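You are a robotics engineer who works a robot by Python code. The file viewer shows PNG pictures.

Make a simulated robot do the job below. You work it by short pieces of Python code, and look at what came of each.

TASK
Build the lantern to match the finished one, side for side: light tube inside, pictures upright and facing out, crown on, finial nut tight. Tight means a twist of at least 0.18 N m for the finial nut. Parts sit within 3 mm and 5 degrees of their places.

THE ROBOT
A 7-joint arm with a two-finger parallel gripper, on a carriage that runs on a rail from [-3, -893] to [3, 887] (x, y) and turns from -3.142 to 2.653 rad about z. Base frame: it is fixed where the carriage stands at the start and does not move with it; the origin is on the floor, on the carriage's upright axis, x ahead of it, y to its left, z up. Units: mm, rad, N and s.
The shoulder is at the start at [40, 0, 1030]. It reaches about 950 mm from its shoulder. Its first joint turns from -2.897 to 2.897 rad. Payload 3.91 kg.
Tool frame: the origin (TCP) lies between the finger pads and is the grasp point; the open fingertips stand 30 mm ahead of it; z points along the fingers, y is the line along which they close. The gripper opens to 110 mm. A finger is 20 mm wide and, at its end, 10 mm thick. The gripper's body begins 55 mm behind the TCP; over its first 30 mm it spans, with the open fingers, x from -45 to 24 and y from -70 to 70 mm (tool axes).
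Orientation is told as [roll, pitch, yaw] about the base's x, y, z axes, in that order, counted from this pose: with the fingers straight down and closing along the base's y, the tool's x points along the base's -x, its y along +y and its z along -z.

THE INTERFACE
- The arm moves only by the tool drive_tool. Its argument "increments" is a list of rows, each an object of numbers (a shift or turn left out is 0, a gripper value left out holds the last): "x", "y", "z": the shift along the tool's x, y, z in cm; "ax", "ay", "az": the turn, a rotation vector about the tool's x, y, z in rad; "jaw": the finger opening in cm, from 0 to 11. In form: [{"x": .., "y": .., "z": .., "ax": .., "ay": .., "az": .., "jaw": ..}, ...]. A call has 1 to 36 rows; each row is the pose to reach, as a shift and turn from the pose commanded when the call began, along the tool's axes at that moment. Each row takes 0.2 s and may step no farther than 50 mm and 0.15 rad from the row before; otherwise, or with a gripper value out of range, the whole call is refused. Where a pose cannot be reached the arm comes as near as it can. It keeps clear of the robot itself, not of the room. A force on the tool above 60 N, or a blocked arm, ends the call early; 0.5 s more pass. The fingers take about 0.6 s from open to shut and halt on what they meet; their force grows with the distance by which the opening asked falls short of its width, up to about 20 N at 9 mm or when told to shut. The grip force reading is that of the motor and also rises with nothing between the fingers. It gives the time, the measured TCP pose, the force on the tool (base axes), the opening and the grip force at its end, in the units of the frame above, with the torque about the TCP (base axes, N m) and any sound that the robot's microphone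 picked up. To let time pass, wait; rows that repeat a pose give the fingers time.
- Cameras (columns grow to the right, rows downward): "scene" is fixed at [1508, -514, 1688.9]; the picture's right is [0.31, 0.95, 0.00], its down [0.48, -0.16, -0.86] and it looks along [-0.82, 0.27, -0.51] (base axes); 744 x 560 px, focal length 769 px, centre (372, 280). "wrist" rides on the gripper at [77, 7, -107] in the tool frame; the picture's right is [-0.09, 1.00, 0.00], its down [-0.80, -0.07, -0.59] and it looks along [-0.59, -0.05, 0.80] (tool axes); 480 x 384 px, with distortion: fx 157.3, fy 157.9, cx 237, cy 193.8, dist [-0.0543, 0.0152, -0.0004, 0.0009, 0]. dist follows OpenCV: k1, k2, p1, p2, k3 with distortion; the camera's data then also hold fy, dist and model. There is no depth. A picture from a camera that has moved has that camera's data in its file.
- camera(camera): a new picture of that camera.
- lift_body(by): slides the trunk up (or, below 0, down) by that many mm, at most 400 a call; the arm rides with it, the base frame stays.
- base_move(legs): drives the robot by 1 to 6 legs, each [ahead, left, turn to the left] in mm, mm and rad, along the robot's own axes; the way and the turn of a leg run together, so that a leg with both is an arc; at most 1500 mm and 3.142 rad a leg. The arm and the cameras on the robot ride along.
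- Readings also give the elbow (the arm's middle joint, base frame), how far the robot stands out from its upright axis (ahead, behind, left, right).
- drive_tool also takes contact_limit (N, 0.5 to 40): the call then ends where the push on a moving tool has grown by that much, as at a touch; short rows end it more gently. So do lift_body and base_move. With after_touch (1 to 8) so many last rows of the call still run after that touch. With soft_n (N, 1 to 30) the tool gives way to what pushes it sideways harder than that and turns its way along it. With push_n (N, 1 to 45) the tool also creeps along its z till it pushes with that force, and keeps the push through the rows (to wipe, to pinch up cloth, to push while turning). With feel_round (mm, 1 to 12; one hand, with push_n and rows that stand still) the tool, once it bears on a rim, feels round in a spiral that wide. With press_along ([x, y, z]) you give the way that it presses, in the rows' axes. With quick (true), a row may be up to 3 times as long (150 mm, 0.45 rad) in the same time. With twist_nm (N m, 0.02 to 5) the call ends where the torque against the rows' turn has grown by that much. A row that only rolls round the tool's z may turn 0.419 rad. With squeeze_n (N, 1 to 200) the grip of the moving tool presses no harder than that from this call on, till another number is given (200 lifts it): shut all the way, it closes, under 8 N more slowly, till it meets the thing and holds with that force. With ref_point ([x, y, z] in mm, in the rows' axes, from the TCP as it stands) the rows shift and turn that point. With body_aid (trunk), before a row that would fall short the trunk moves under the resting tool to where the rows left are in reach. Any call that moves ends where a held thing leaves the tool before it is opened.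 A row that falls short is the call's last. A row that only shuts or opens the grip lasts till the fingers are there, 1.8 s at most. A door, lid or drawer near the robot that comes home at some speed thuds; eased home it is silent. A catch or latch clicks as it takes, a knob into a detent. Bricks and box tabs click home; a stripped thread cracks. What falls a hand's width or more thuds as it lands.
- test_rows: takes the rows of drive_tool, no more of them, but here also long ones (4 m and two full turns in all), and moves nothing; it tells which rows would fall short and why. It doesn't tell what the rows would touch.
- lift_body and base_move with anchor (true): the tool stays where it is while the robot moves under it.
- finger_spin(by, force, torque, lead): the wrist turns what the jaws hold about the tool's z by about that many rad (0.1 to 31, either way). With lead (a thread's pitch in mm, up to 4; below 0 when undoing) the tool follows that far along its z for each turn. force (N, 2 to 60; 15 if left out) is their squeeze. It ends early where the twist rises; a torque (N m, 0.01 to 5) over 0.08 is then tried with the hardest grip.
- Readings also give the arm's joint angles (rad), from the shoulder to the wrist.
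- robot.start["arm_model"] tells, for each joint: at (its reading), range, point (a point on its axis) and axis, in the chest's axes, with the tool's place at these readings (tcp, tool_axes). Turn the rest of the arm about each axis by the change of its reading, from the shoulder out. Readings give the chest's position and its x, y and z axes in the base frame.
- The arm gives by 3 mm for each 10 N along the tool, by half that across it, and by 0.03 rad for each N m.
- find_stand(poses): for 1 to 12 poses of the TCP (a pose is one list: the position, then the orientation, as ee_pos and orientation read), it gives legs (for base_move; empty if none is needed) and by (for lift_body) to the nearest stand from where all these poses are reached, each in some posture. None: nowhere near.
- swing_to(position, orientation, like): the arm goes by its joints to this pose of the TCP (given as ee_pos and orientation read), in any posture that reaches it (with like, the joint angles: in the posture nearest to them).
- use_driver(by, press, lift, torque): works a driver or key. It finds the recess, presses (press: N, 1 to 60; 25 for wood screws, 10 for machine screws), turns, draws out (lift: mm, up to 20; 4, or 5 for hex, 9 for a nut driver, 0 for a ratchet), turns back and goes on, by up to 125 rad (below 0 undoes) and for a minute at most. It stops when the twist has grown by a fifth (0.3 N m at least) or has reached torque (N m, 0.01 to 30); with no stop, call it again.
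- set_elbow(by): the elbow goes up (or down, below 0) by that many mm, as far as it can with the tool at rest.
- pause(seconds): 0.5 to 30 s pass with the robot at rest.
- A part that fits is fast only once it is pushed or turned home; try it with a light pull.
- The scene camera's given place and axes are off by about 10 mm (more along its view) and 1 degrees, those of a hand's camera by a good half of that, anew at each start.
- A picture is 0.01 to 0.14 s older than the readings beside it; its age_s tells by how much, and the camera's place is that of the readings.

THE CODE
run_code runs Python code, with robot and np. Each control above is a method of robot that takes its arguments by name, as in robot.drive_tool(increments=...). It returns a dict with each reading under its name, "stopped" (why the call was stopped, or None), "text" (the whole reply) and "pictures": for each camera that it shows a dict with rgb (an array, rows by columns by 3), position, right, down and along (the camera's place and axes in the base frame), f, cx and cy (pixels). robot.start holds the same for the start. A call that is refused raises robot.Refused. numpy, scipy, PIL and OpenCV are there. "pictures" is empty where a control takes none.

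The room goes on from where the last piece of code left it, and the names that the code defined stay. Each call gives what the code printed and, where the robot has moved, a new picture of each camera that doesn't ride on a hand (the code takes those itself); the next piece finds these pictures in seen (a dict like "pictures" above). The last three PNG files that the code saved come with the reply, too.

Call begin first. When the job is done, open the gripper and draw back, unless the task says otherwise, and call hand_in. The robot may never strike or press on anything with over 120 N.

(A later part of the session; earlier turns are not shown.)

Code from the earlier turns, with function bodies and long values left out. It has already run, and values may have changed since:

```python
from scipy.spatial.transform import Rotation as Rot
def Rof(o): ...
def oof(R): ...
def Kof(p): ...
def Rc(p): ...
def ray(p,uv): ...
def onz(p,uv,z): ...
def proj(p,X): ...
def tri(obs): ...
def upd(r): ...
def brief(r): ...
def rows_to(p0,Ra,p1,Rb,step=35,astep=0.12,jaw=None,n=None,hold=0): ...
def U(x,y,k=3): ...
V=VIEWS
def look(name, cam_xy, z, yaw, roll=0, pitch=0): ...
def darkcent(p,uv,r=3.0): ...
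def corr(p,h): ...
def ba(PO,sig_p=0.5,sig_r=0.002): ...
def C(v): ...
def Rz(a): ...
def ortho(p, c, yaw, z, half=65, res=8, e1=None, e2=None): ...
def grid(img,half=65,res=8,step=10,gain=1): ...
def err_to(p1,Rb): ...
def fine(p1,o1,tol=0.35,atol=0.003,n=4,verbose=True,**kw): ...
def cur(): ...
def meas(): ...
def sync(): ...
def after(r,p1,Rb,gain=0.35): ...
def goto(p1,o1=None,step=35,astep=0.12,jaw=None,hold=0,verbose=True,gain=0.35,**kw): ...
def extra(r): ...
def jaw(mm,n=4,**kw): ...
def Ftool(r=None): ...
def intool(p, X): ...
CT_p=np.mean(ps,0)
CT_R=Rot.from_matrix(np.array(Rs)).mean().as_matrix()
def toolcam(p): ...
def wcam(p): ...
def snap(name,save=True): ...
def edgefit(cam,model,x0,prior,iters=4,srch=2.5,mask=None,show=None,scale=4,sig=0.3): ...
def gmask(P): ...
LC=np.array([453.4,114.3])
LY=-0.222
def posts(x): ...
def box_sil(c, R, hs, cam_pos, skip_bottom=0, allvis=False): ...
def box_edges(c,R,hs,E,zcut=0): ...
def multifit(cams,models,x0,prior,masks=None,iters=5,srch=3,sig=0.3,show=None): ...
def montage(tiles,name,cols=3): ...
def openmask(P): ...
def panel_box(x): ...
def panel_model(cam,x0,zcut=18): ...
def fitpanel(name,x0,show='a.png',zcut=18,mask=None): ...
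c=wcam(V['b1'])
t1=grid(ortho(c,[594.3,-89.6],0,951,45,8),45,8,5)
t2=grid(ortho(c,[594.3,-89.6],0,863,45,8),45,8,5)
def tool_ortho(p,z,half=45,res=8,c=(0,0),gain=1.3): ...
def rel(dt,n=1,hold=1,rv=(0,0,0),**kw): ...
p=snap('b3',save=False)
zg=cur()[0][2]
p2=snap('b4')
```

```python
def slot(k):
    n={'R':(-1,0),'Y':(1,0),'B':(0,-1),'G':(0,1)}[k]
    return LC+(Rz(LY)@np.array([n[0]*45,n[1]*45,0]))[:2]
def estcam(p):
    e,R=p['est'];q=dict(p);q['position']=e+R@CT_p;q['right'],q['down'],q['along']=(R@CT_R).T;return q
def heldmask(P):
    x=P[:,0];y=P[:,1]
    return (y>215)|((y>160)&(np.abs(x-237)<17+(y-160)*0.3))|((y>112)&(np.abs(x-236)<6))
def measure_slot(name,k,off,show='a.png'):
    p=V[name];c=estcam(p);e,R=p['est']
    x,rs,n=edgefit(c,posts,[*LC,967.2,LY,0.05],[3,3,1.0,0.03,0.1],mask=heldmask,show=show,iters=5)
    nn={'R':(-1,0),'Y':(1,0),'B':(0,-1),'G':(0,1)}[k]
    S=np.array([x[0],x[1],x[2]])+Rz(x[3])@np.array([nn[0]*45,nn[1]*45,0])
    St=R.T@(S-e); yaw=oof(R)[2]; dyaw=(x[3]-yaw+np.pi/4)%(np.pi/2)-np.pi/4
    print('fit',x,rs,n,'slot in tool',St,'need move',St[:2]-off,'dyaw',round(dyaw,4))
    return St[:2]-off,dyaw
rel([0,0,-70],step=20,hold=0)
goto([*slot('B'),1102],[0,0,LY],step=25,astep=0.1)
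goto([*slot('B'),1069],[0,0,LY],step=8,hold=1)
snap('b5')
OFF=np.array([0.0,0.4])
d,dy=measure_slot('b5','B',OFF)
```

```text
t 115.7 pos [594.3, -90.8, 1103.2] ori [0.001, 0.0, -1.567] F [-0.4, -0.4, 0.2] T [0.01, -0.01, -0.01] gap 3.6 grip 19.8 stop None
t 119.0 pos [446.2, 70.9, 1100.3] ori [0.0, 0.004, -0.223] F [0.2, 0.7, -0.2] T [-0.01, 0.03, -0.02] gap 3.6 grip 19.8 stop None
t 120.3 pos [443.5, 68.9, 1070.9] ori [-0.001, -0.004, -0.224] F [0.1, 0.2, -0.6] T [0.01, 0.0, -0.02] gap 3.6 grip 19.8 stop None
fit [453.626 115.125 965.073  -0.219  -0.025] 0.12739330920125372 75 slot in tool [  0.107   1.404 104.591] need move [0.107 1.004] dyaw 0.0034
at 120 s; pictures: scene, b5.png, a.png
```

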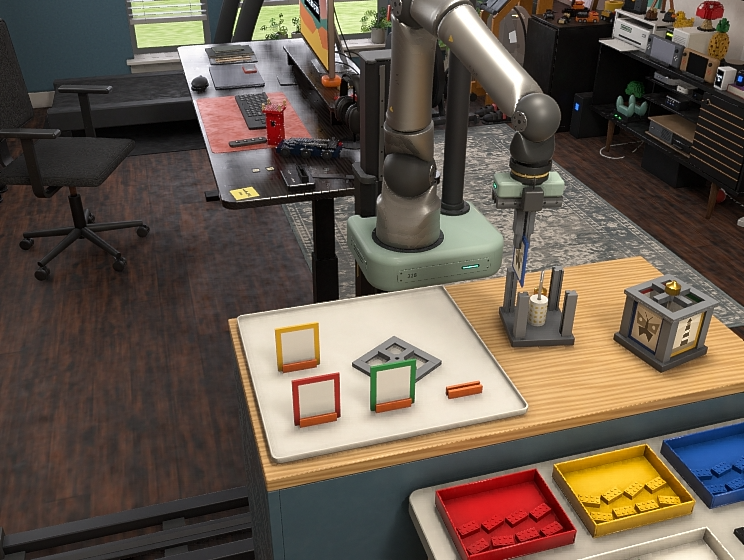

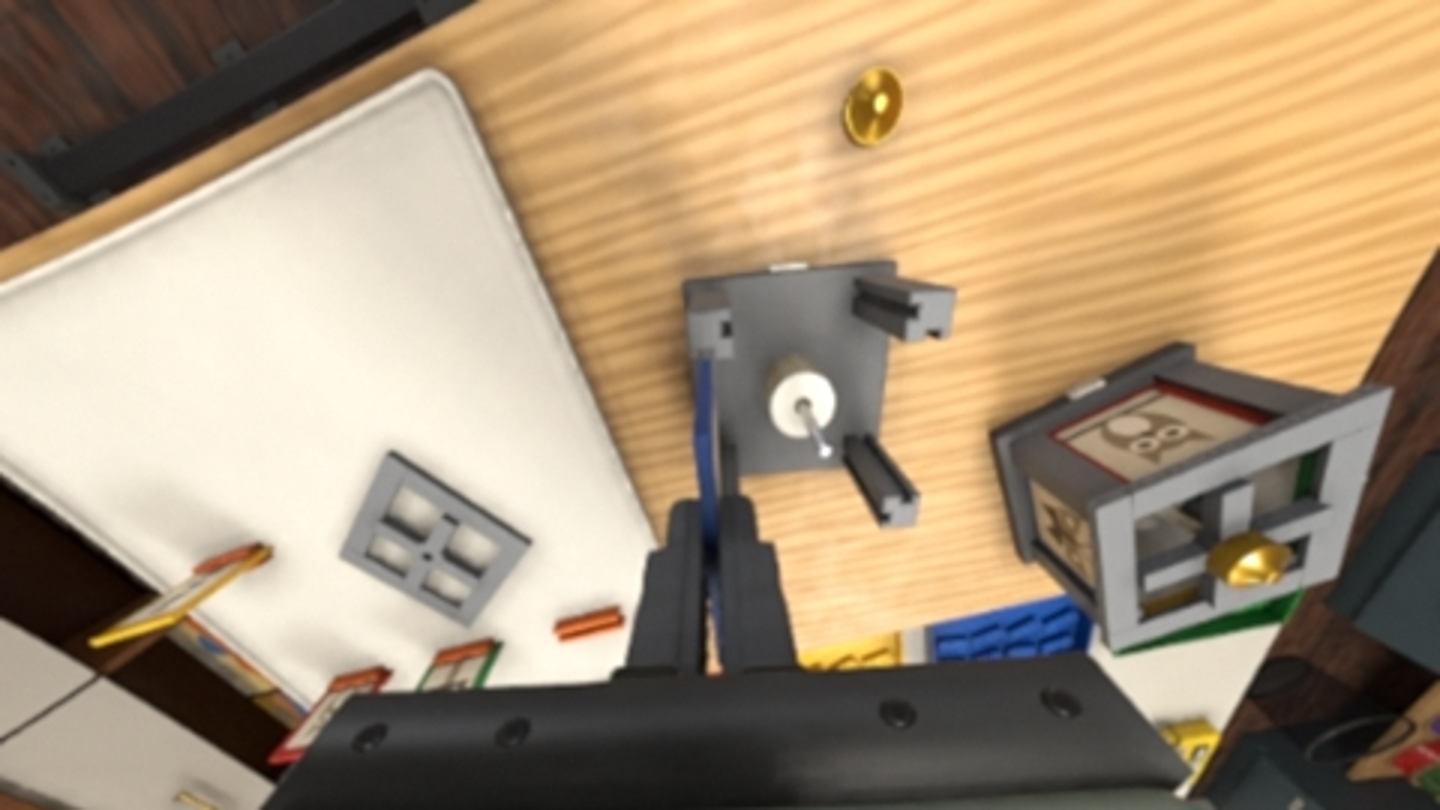

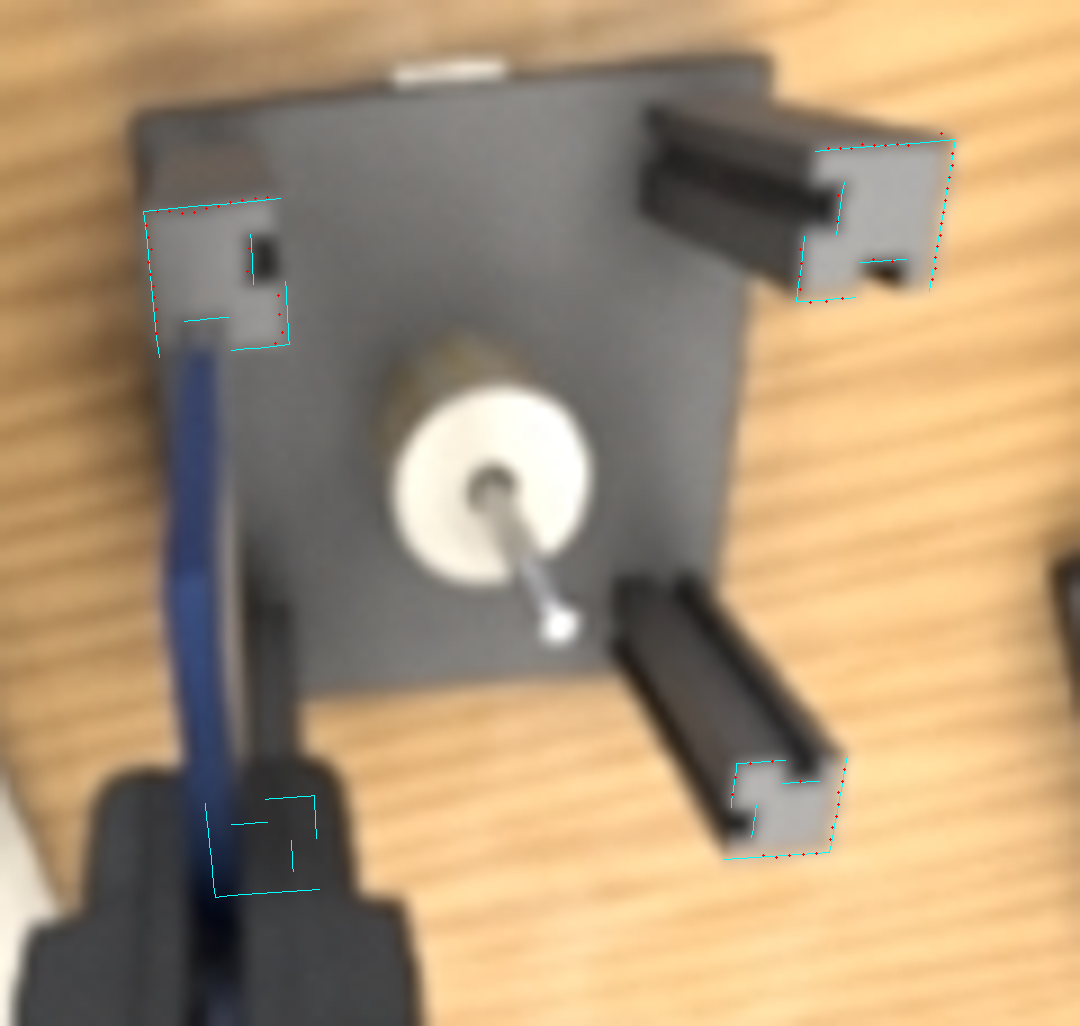

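```python
rel([d[0],0.8,6],rv=(0,0,-dy*0.7),step=2,contact_limit=3,gain=0.1)
snap('b6',save=False)
d,dy=measure_slot('b6','B',OFF)
if np.abs(d).max()>0.4:
    rel([d[0]*.8,d[1]*.8,0],gain=0.1)
    snap('b6',save=False)
    d,dy=measure_slot('b6','B',OFF)
r=rel([0,0,14],step=1,contact_limit=2.5,gain=0.1)
snap('b7')
```

```text
t 121.7 pos [442.3, 70.2, 1062.2] ori [0.0, -0.002, -0.217] F [-0.2, 1.0, -0.1] T [0.04, -0.02, -0.02] gap 3.6 grip 20.2 stop None
fit [454.862 114.685 965.342  -0.222  -0.066] 0.13263389990011024 79 slot in tool [-1.273  0.516 98.178] need move [-1.273  0.116] dyaw -0.0024
t 122.5 pos [442.9, 70.8, 1062.3] ori [0.0, -0.004, -0.217] F [0.5, 0.5, -1.0] T [-0.05, 0.0, 0.01] gap 3.6 grip 20.0 stop None
fit [454.785 114.008 965.541  -0.225  -0.153] 0.12483231790919551 79 slot in tool [-0.35  -0.252 97.857] need move [-0.35  -0.652] dyaw -0.0052
t 125.9 pos [443.5, 70.3, 1050.0] ori [-0.002, -0.002, -0.217] F [-1.2, -0.1, -1.4] T [-0.06, 0.07, -0.03] gap 3.6 grip 19.9 stop None
at 126 s; pictures: scene, a.png, b7.png
```

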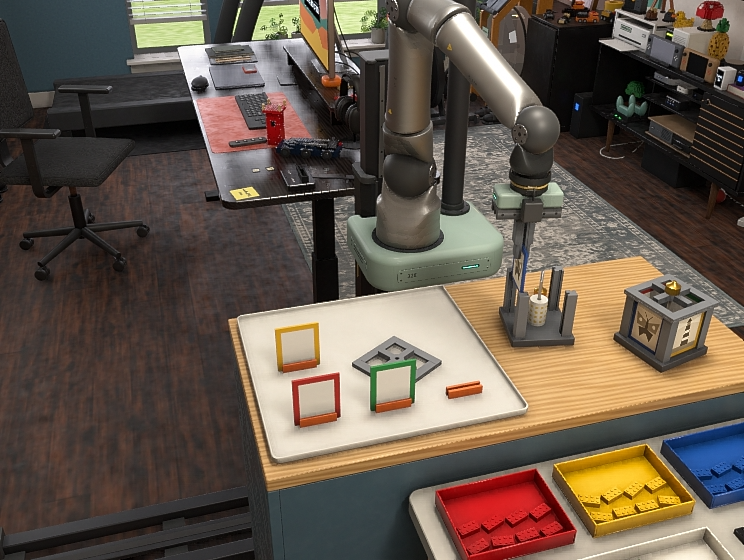

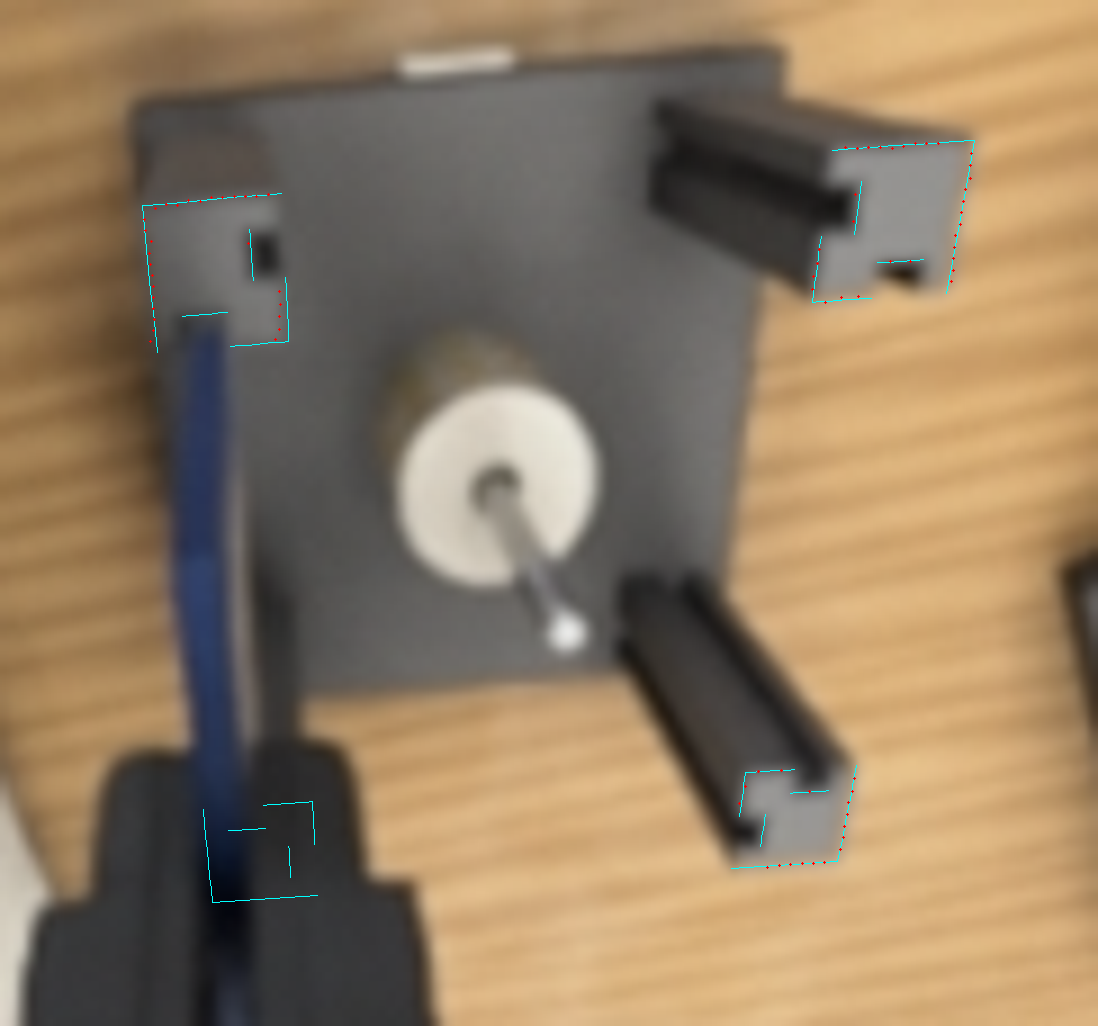

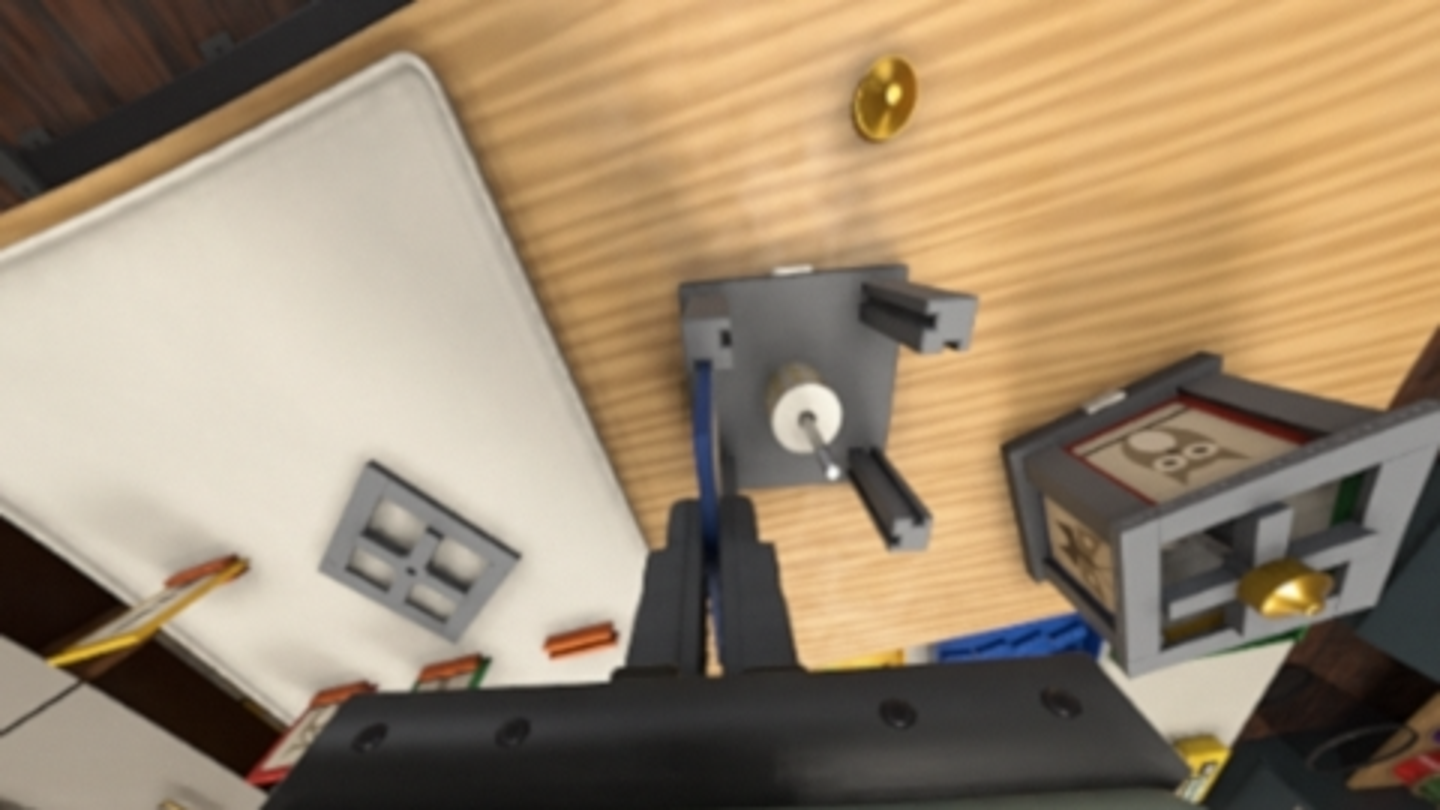

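```python
def down(z,step=3,lim=4,**kw):
    p0,Ra=cur(); return goto([p0[0],p0[1],z],Ra,step=step,contact_limit=lim,gain=0.1,**kw)
r=down(1010,3,5,hold=2); print(Ftool())
if not r['stopped']: r=down(976,3,5,hold=2); print(Ftool())
if not r['stopped']: r=down(964,1,3); print(Ftool())
snap('b8')
```

```text
t 129.3 pos [444.6, 70.3, 1011.0] ori [0.0, -0.004, -0.217] F [0.7, -1.2, 0.2] T [-0.06, -0.01, -0.03] gap 3.6 grip 20.4 stop None
(array([-0.943, -1.021, -0.196]), array([ 0.057, -0.023,  0.03 ]))
t 132.3 pos [443.4, 70.5, 975.3] ori [0.0, -0.002, -0.217] F [0.6, -0.3, -1.0] T [-0.01, -0.02, -0.01] gap 3.6 grip 20.4 stop None
(array([-0.649, -0.164,  1.001]), array([ 0.005, -0.022,  0.01 ]))
t 134.4 pos [443.3, 69.5, 970.7] ori [0.0, -0.002, -0.217] F [-1.1, -2.6, 0.8] T [-0.04, -0.02, -0.02] gap 3.6 grip 19.9 stop stopped in row 8: the force on the tool changed by as much as was asked; the commanded pose now lies on the row's line, as far along as the tool got
(array([ 0.513, -2.776, -0.801]), array([ 0.035, -0.028,  0.02 ]))
at 134 s; pictures: scene, b8.png
```

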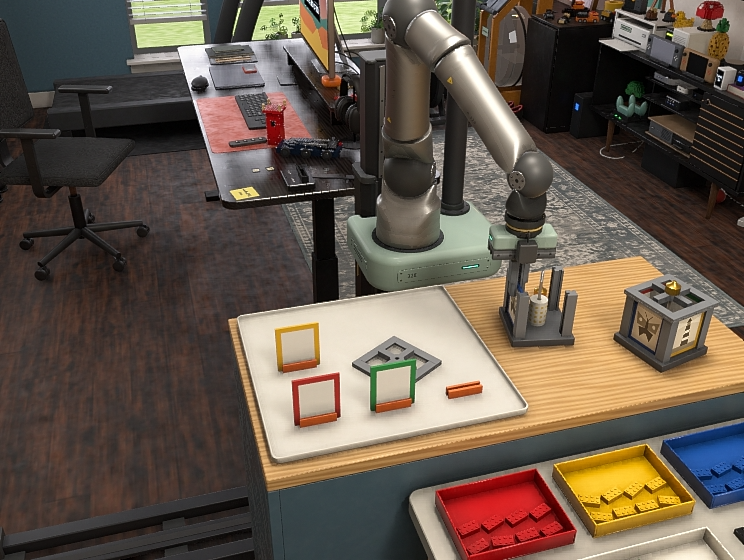

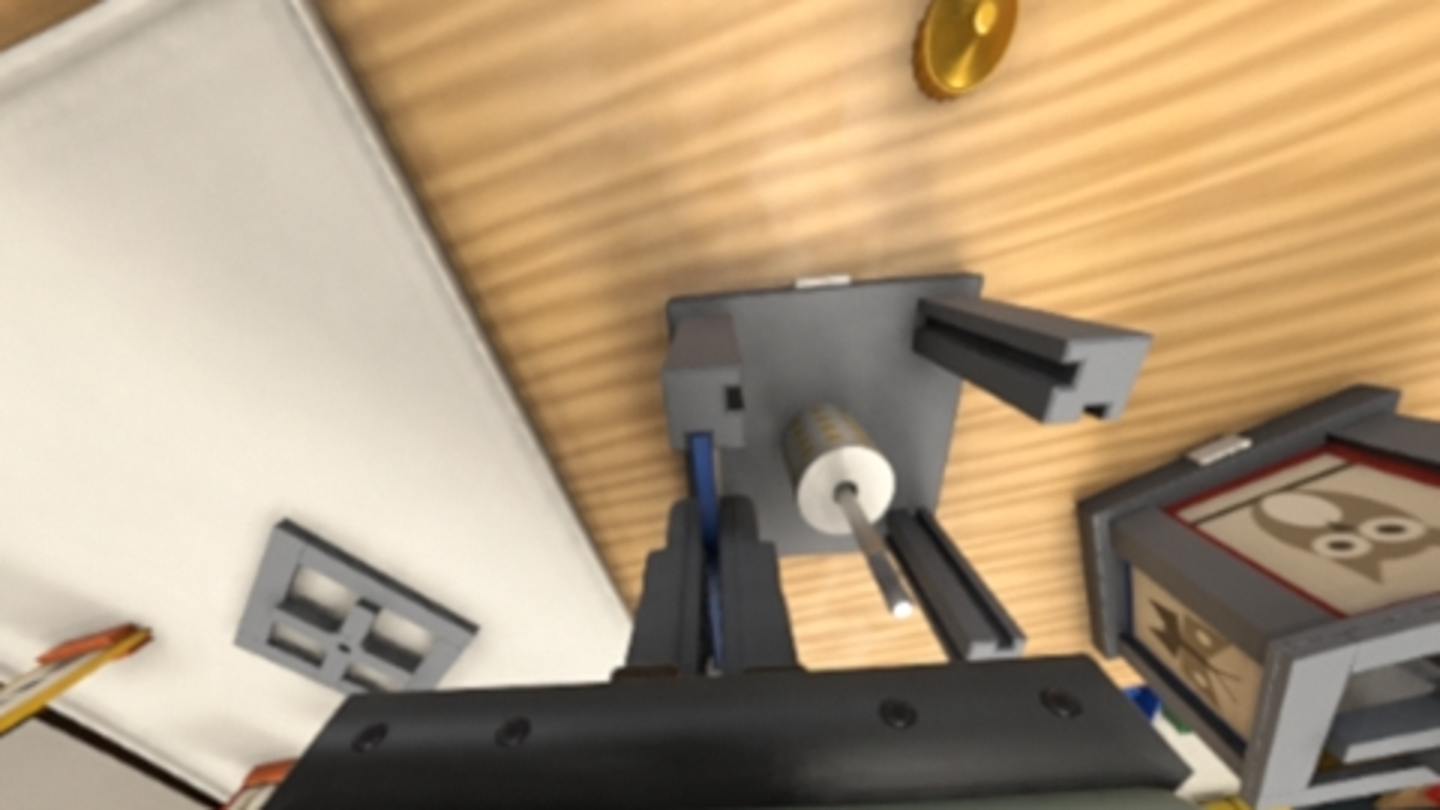

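```python
jaw(18,3)
r=rel([0,0,-45],step=6,contact_limit=5)
r=rel([0,0,-60],step=20)
snap('b9')
print(edgefit(wcam(V['b9']),posts,[*LC,966.5,LY,0],[3,3,3,0.03,0.5],mask=heldmask))
goto([594.8,-214.7,1075],[0,0,np.pi/2],jaw=24)
goto([594.8,-214.7,995],[0,0,np.pi/2],step=15,hold=1)
p=snap('g1')
montage([tool_ortho(p,cur()[0][2]-951),tool_ortho(p,cur()[0][2]-863)],'b.png')
```

```text
t 135.3 pos [443.4, 72.1, 971.4] ori [0.0, -0.002, -0.217] F [0.0, -0.9, 0.2] T [0.0, -0.02, 0.01] gap 18.3 grip 0.0 stop None
t 137.5 pos [443.1, 70.9, 1017.5] ori [0.0, -0.004, -0.217] F [0.9, 0.2, -0.5] T [0.0, -0.01, 0.01] gap 18.3 grip 0.1 stop None
t 138.7 pos [443.5, 71.8, 1074.7] ori [0.0, -0.004, -0.217] F [-0.5, -0.2, 0.2] T [-0.01, 0.02, -0.03] gap 18.3 grip 0.1 stop None
(array([453.742, 114.402, 966.204,  -0.22 ,  -0.041]), 0.11981793148413353, 69)
t 142.1 pos [594.5, -216.6, 1073.8] ori [0.001, -0.006, 1.567] F [0.3, 0.4, 0.4] T [0.02, -0.01, 0.0] gap 24.6 grip 0.2 stop None
t 143.7 pos [595.2, -215.1, 994.7] ori [0.004, 0.002, 1.572] F [0.0, -0.8, -0.5] T [-0.02, 0.0, 0.02] gap 24.6 grip 0.0 stop None
at 144 s; pictures: scene, b9.png, g1.png, b.png
```

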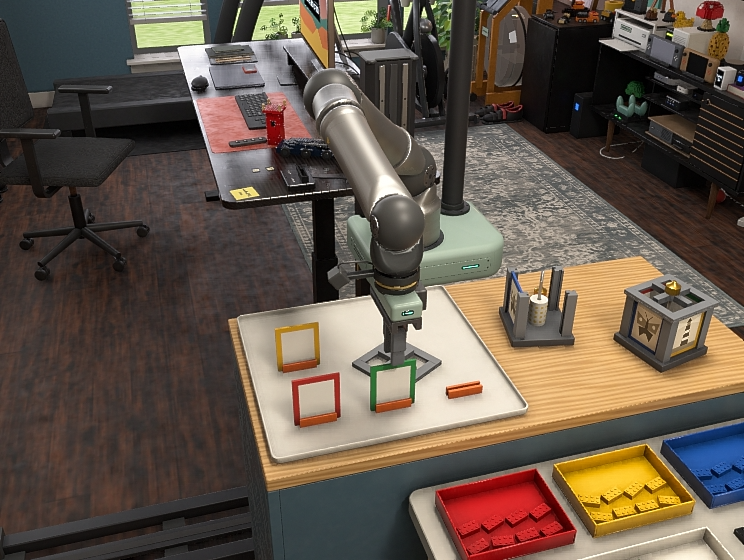

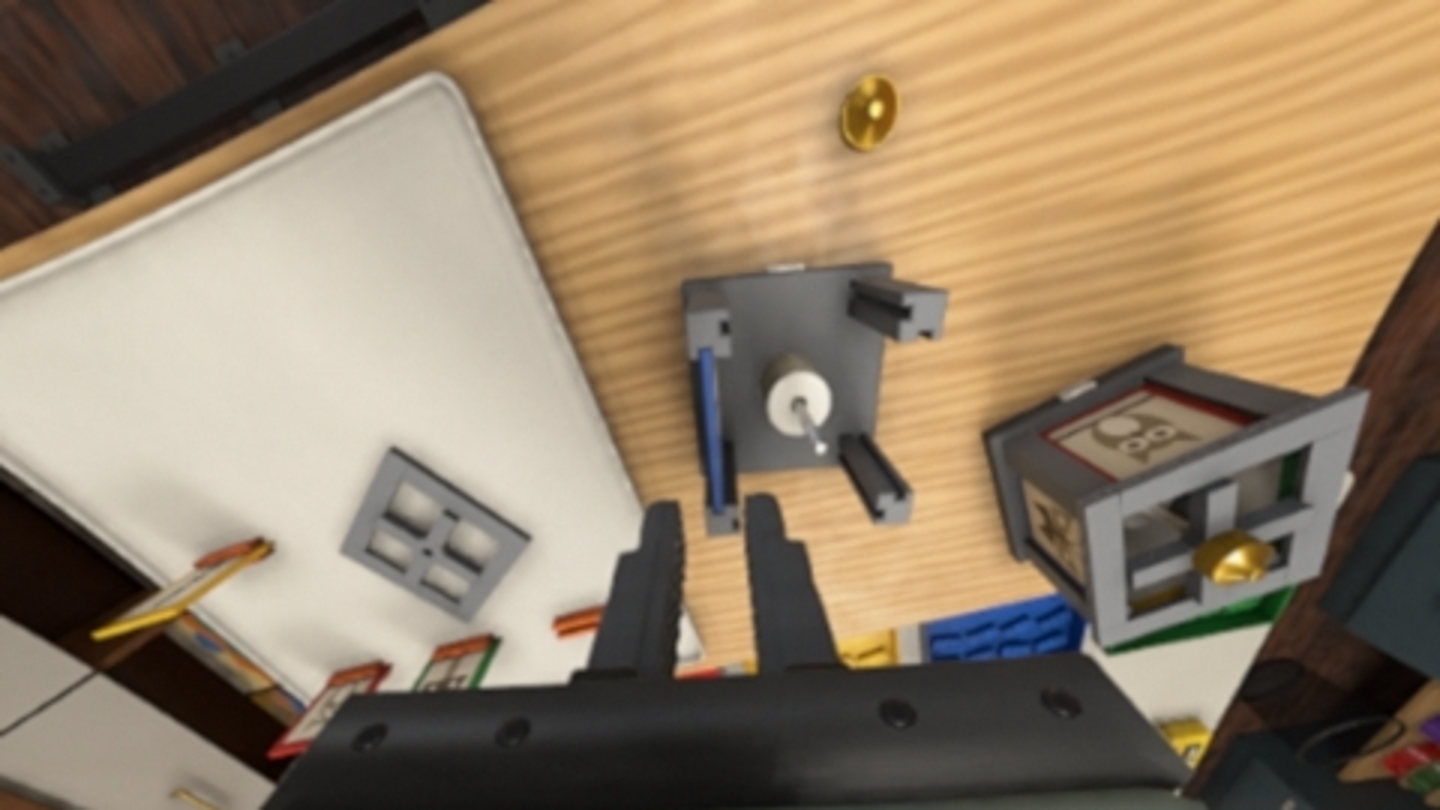

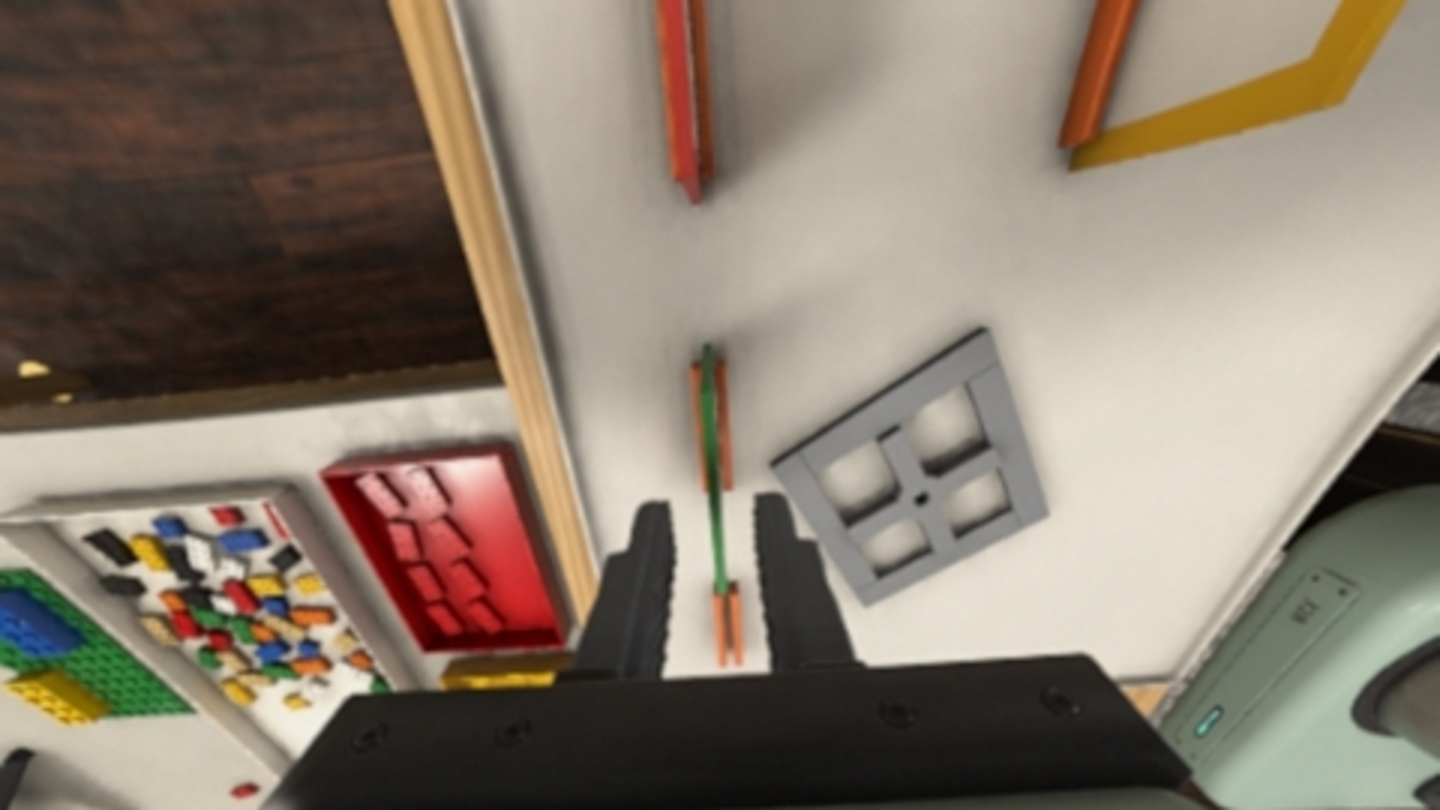

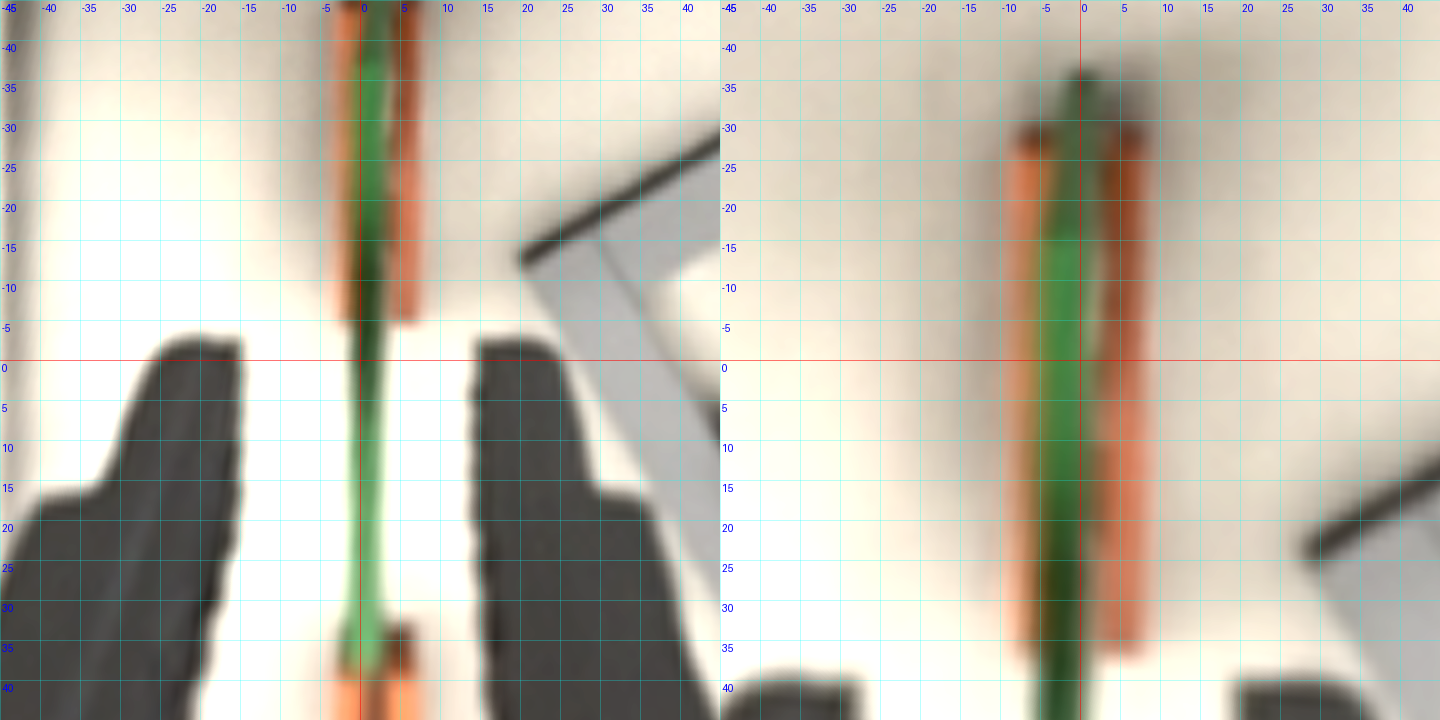

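```python
r=down(957,5,3,hold=1)
p=snap('g2',save=False)
montage([tool_ortho(p,cur()[0][2]-951),tool_ortho(p,cur()[0][2]-863)],'b.png')
```

```text
t 145.7 pos [594.0, -215.6, 956.4] ori [0.004, 0.002, 1.572] F [-0.1, 1.1, -0.1] T [0.0, 0.0, 0.01] gap 24.6 grip 0.1 stop None
at 146 s; pictures: scene, b.png
```

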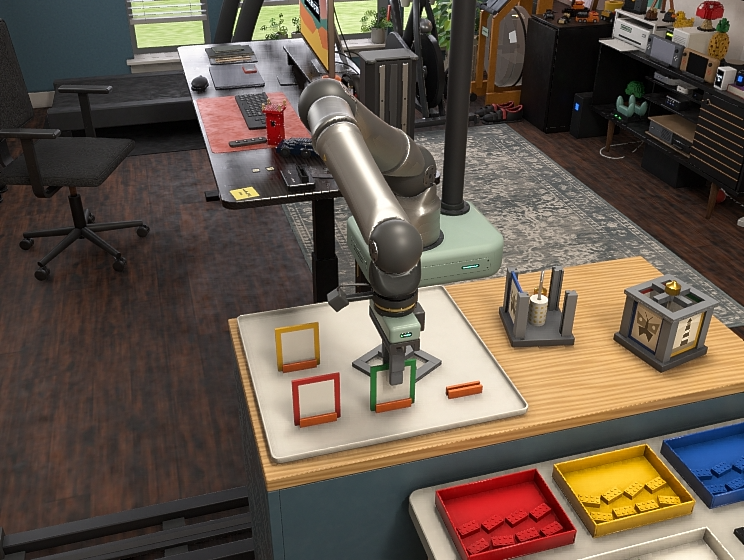

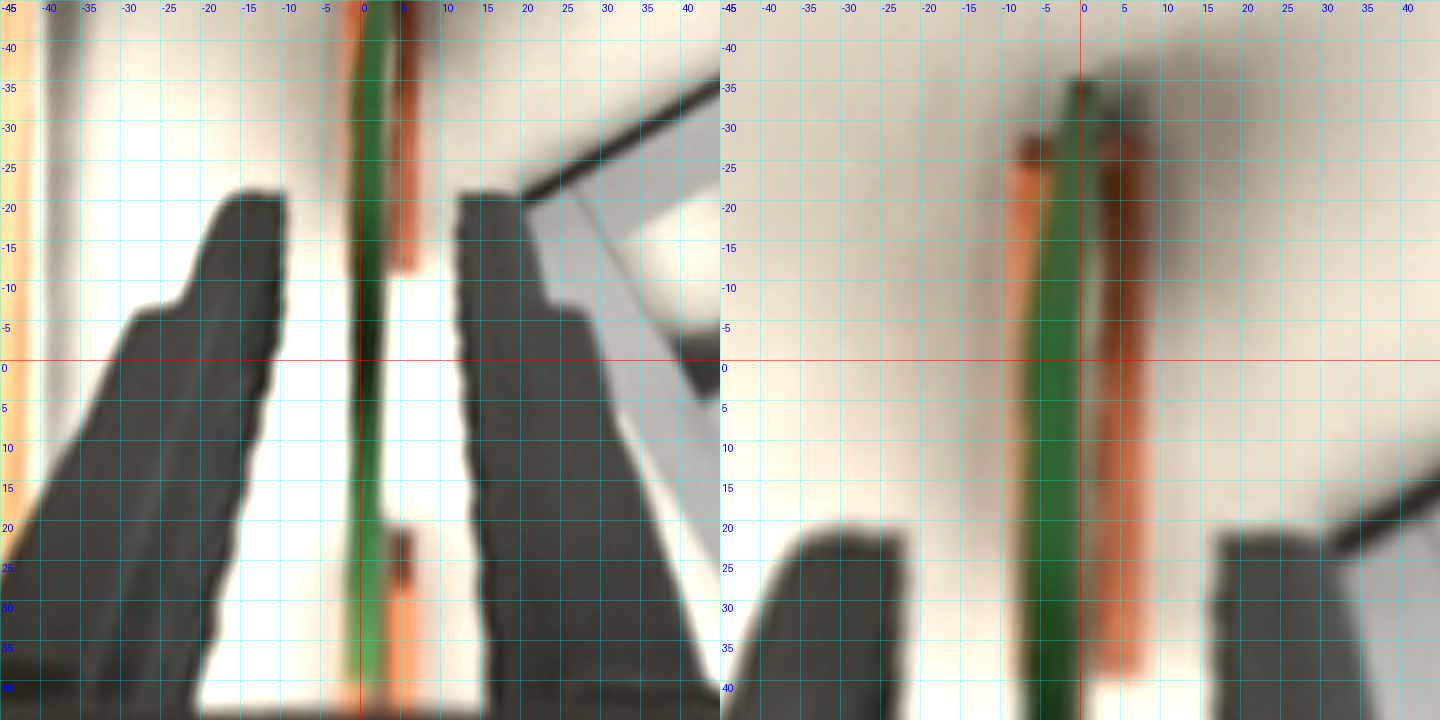

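```python
def grip_lift(tag,d):
    rel([d[0],d[1],0],jaw=12,gain=0.1)
    jaw(0,5,squeeze_n=18)
    p=snap(tag+'3',save=False); zg=cur()[0][2]; print(zg)
    r=rel([0,0,-25],step=3,contact_limit=6)
    assert not r['stopped']
    r=rel([0,0,-120],step=20)
    p2=snap(tag+'4')
    montage([tool_ortho(p,zg-951),tool_ortho(p,zg-863),tool_ortho(p2,zg-951),tool_ortho(p2,zg-863)],'b.png',2)
    return zg
zg=grip_lift('g',[-1.0,0.1])
```

```text
t 146.2 pos [593.7, -214.0, 956.4] ori [0.004, 0.002, 1.572] F [0.3, 0.3, 0.3] T [0.0, 0.0, 0.0] gap 11.9 grip 0.1 stop None
t 147.8 pos [593.9, -213.8, 956.5] ori [0.004, 0.002, 1.572] F [-0.1, 0.5, 0.6] T [-0.01, 0.0, -0.01] gap 3.6 grip 19.9 stop None
956.8854018476957
t 150.0 pos [594.6, -213.3, 981.0] ori [0.004, 0.002, 1.572] F [0.8, 0.5, -0.2] T [0.0, 0.02, -0.01] gap 3.6 grip 19.7 stop None
t 151.9 pos [593.4, -213.1, 1103.6] ori [0.004, 0.002, 1.572] F [0.6, 0.3, -0.8] T [0.02, -0.03, -0.02] gap 3.6 grip 19.6 stop None
at 152 s; pictures: scene, g4.png, b.png
```

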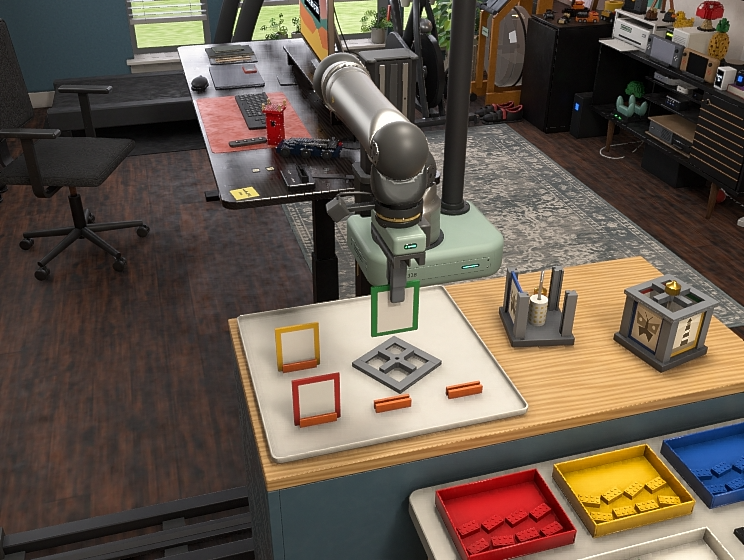

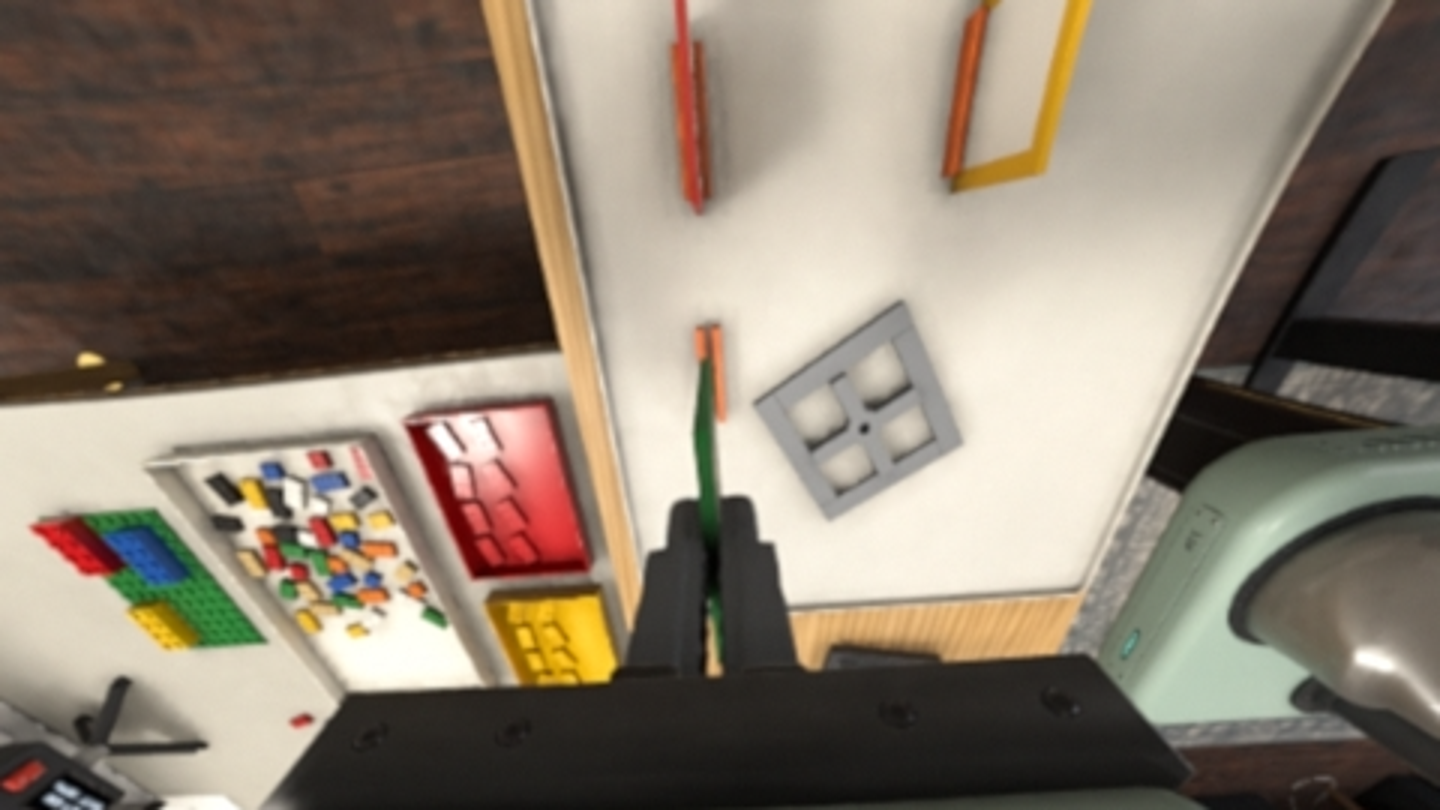

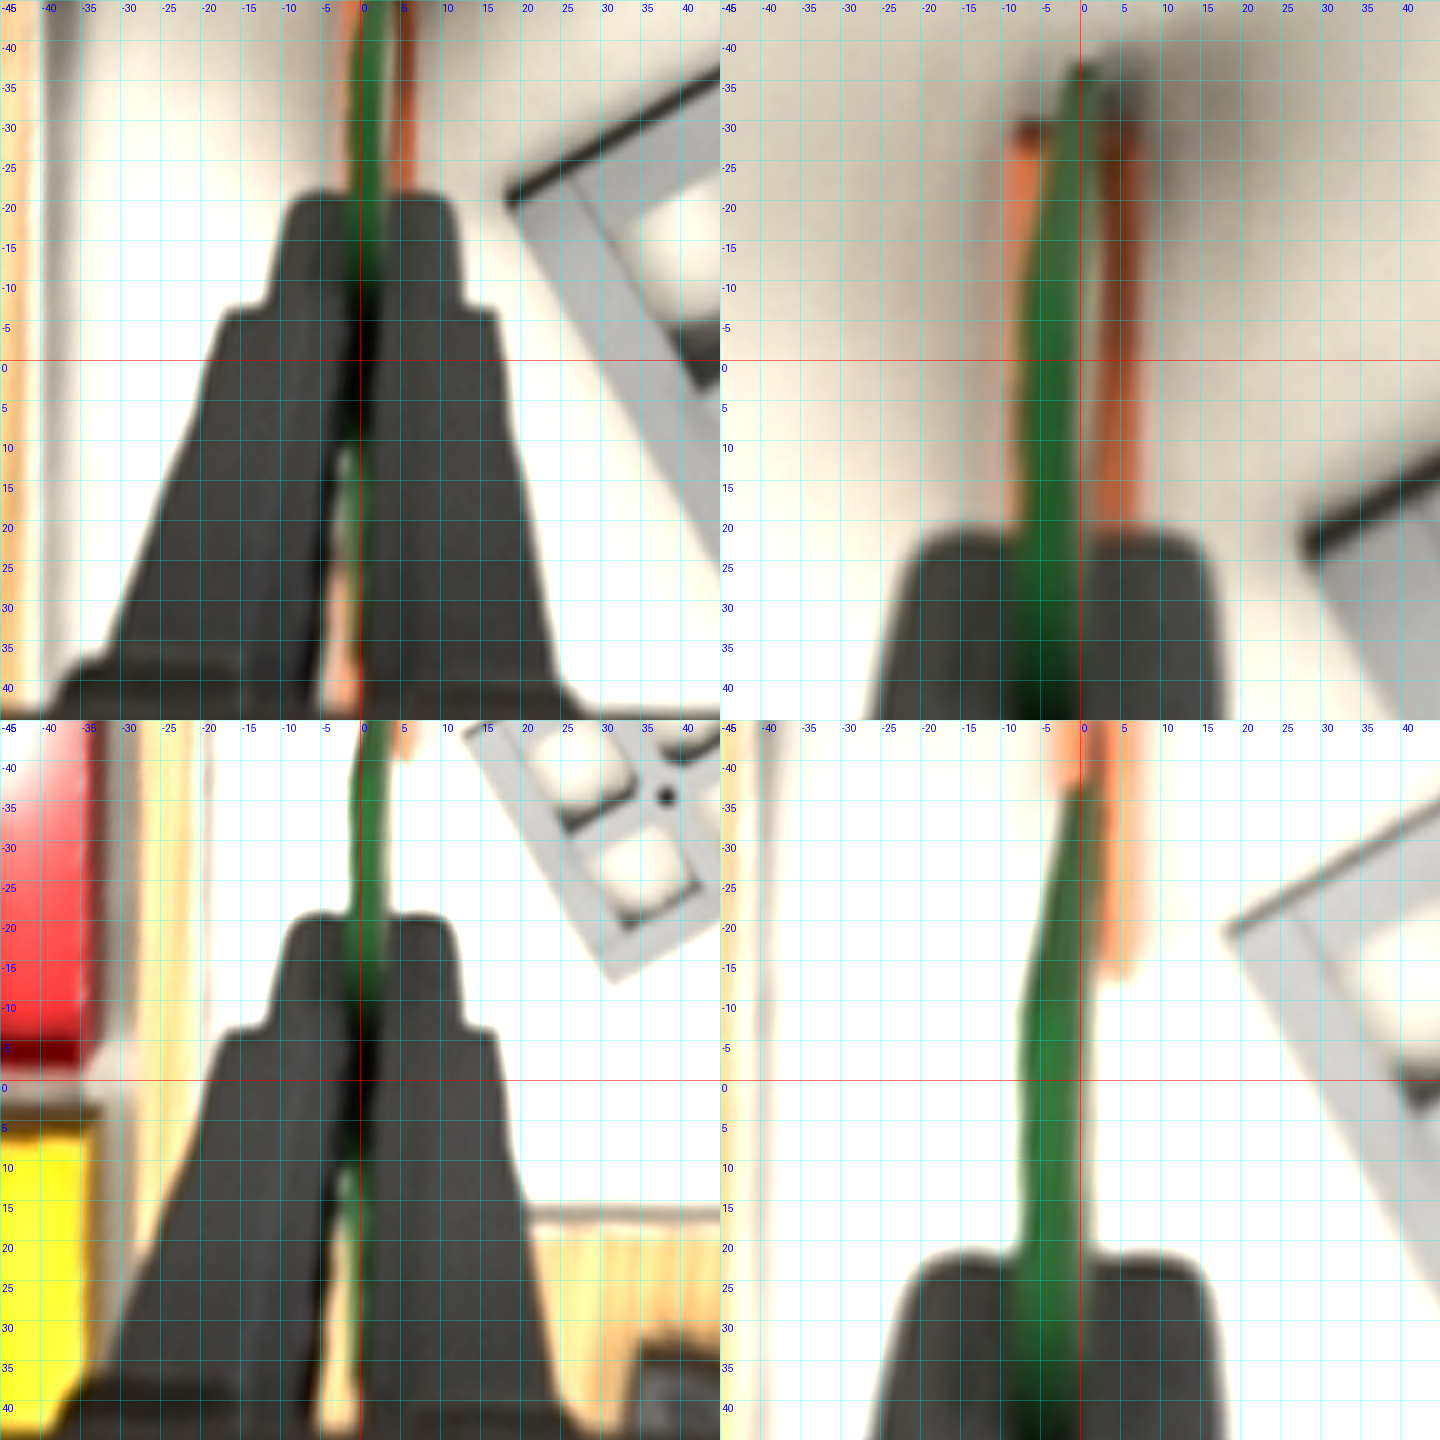

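```python
def align(tag,k,OFF,yaw):
    goto([*slot(k),1104],[0,0,yaw],step=25,astep=0.1)
    goto([*slot(k),1070],[0,0,yaw],step=8,hold=1)
    snap(tag+'5',save=False)
    d,dy=measure_slot(tag+'5',k,OFF)
    assert np.abs(d).max()<3
    rel([d[0]*.8,d[1]*.8,6],rv=(0,0,-dy*0.6),step=2,contact_limit=3,gain=0.1)
    for i in range(3):
        snap(tag+'6')
        d,dy=measure_slot(tag+'6',k,OFF)
        if np.abs(d).max()<0.5 or i==2: break
        rel([d[0]*.7,d[1]*.7,0],gain=0.1)
OFF=np.array([0.5,0.3])
align('g','G',OFF,LY)
```

```text
t 155.9 pos [463.3, 158.0, 1100.6] ori [0.002, -0.001, -0.224] F [0.0, 0.6, -0.8] T [0.03, 0.01, 0.01] gap 3.6 grip 19.9 stop None
t 157.2 pos [465.3, 158.1, 1070.9] ori [0.001, -0.001, -0.221] F [0.3, -0.4, -0.5] T [0.0, 0.02, -0.01] gap 3.6 grip 19.8 stop None
fit [451.892 114.373 965.749  -0.223  -0.09 ] 0.1304748816844657 64 slot in tool [  2.173  -0.418 104.565] need move [ 1.673 -0.718] dyaw -0.0012
t 158.5 pos [464.5, 157.4, 1065.4] ori [0.001, -0.001, -0.221] F [-0.7, 0.9, 0.1] T [0.02, 0.02, -0.02] gap 3.6 grip 20.1 stop None
fit [451.639 114.015 965.667  -0.225  -0.028] 0.13314282363644941 66 slot in tool [ 1.119 -0.249 98.756] need move [ 0.619 -0.549] dyaw -0.0026
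t 159.0 pos [462.8, 158.0, 1065.1] ori [0.001, -0.001, -0.221] F [-0.4, -0.3, -1.0] T [-0.01, 0.0, -0.01] gap 3.6 grip 20.3 stop None
fit [452.227 113.174 965.312  -0.224   0.016] 0.12696025487941154 63 slot in tool [ 0.028 -0.616 99.178] need move [-0.472 -0.916] dyaw -0.0015
t 159.6 pos [463.1, 156.2, 1065.4] ori [0.001, -0.001, -0.221] F [0.1, -0.5, -0.5] T [0.0, -0.02, 0.03] gap 3.6 grip 20.1 stop None
fit [452.934 114.008 965.37   -0.225  -0.03 ] 0.13457229309128238 64 slot in tool [-0.137  1.046 99.212] need move [-0.637  0.746] dyaw -0.0032
at 160 s; pictures: scene, g6.png, a.png
```

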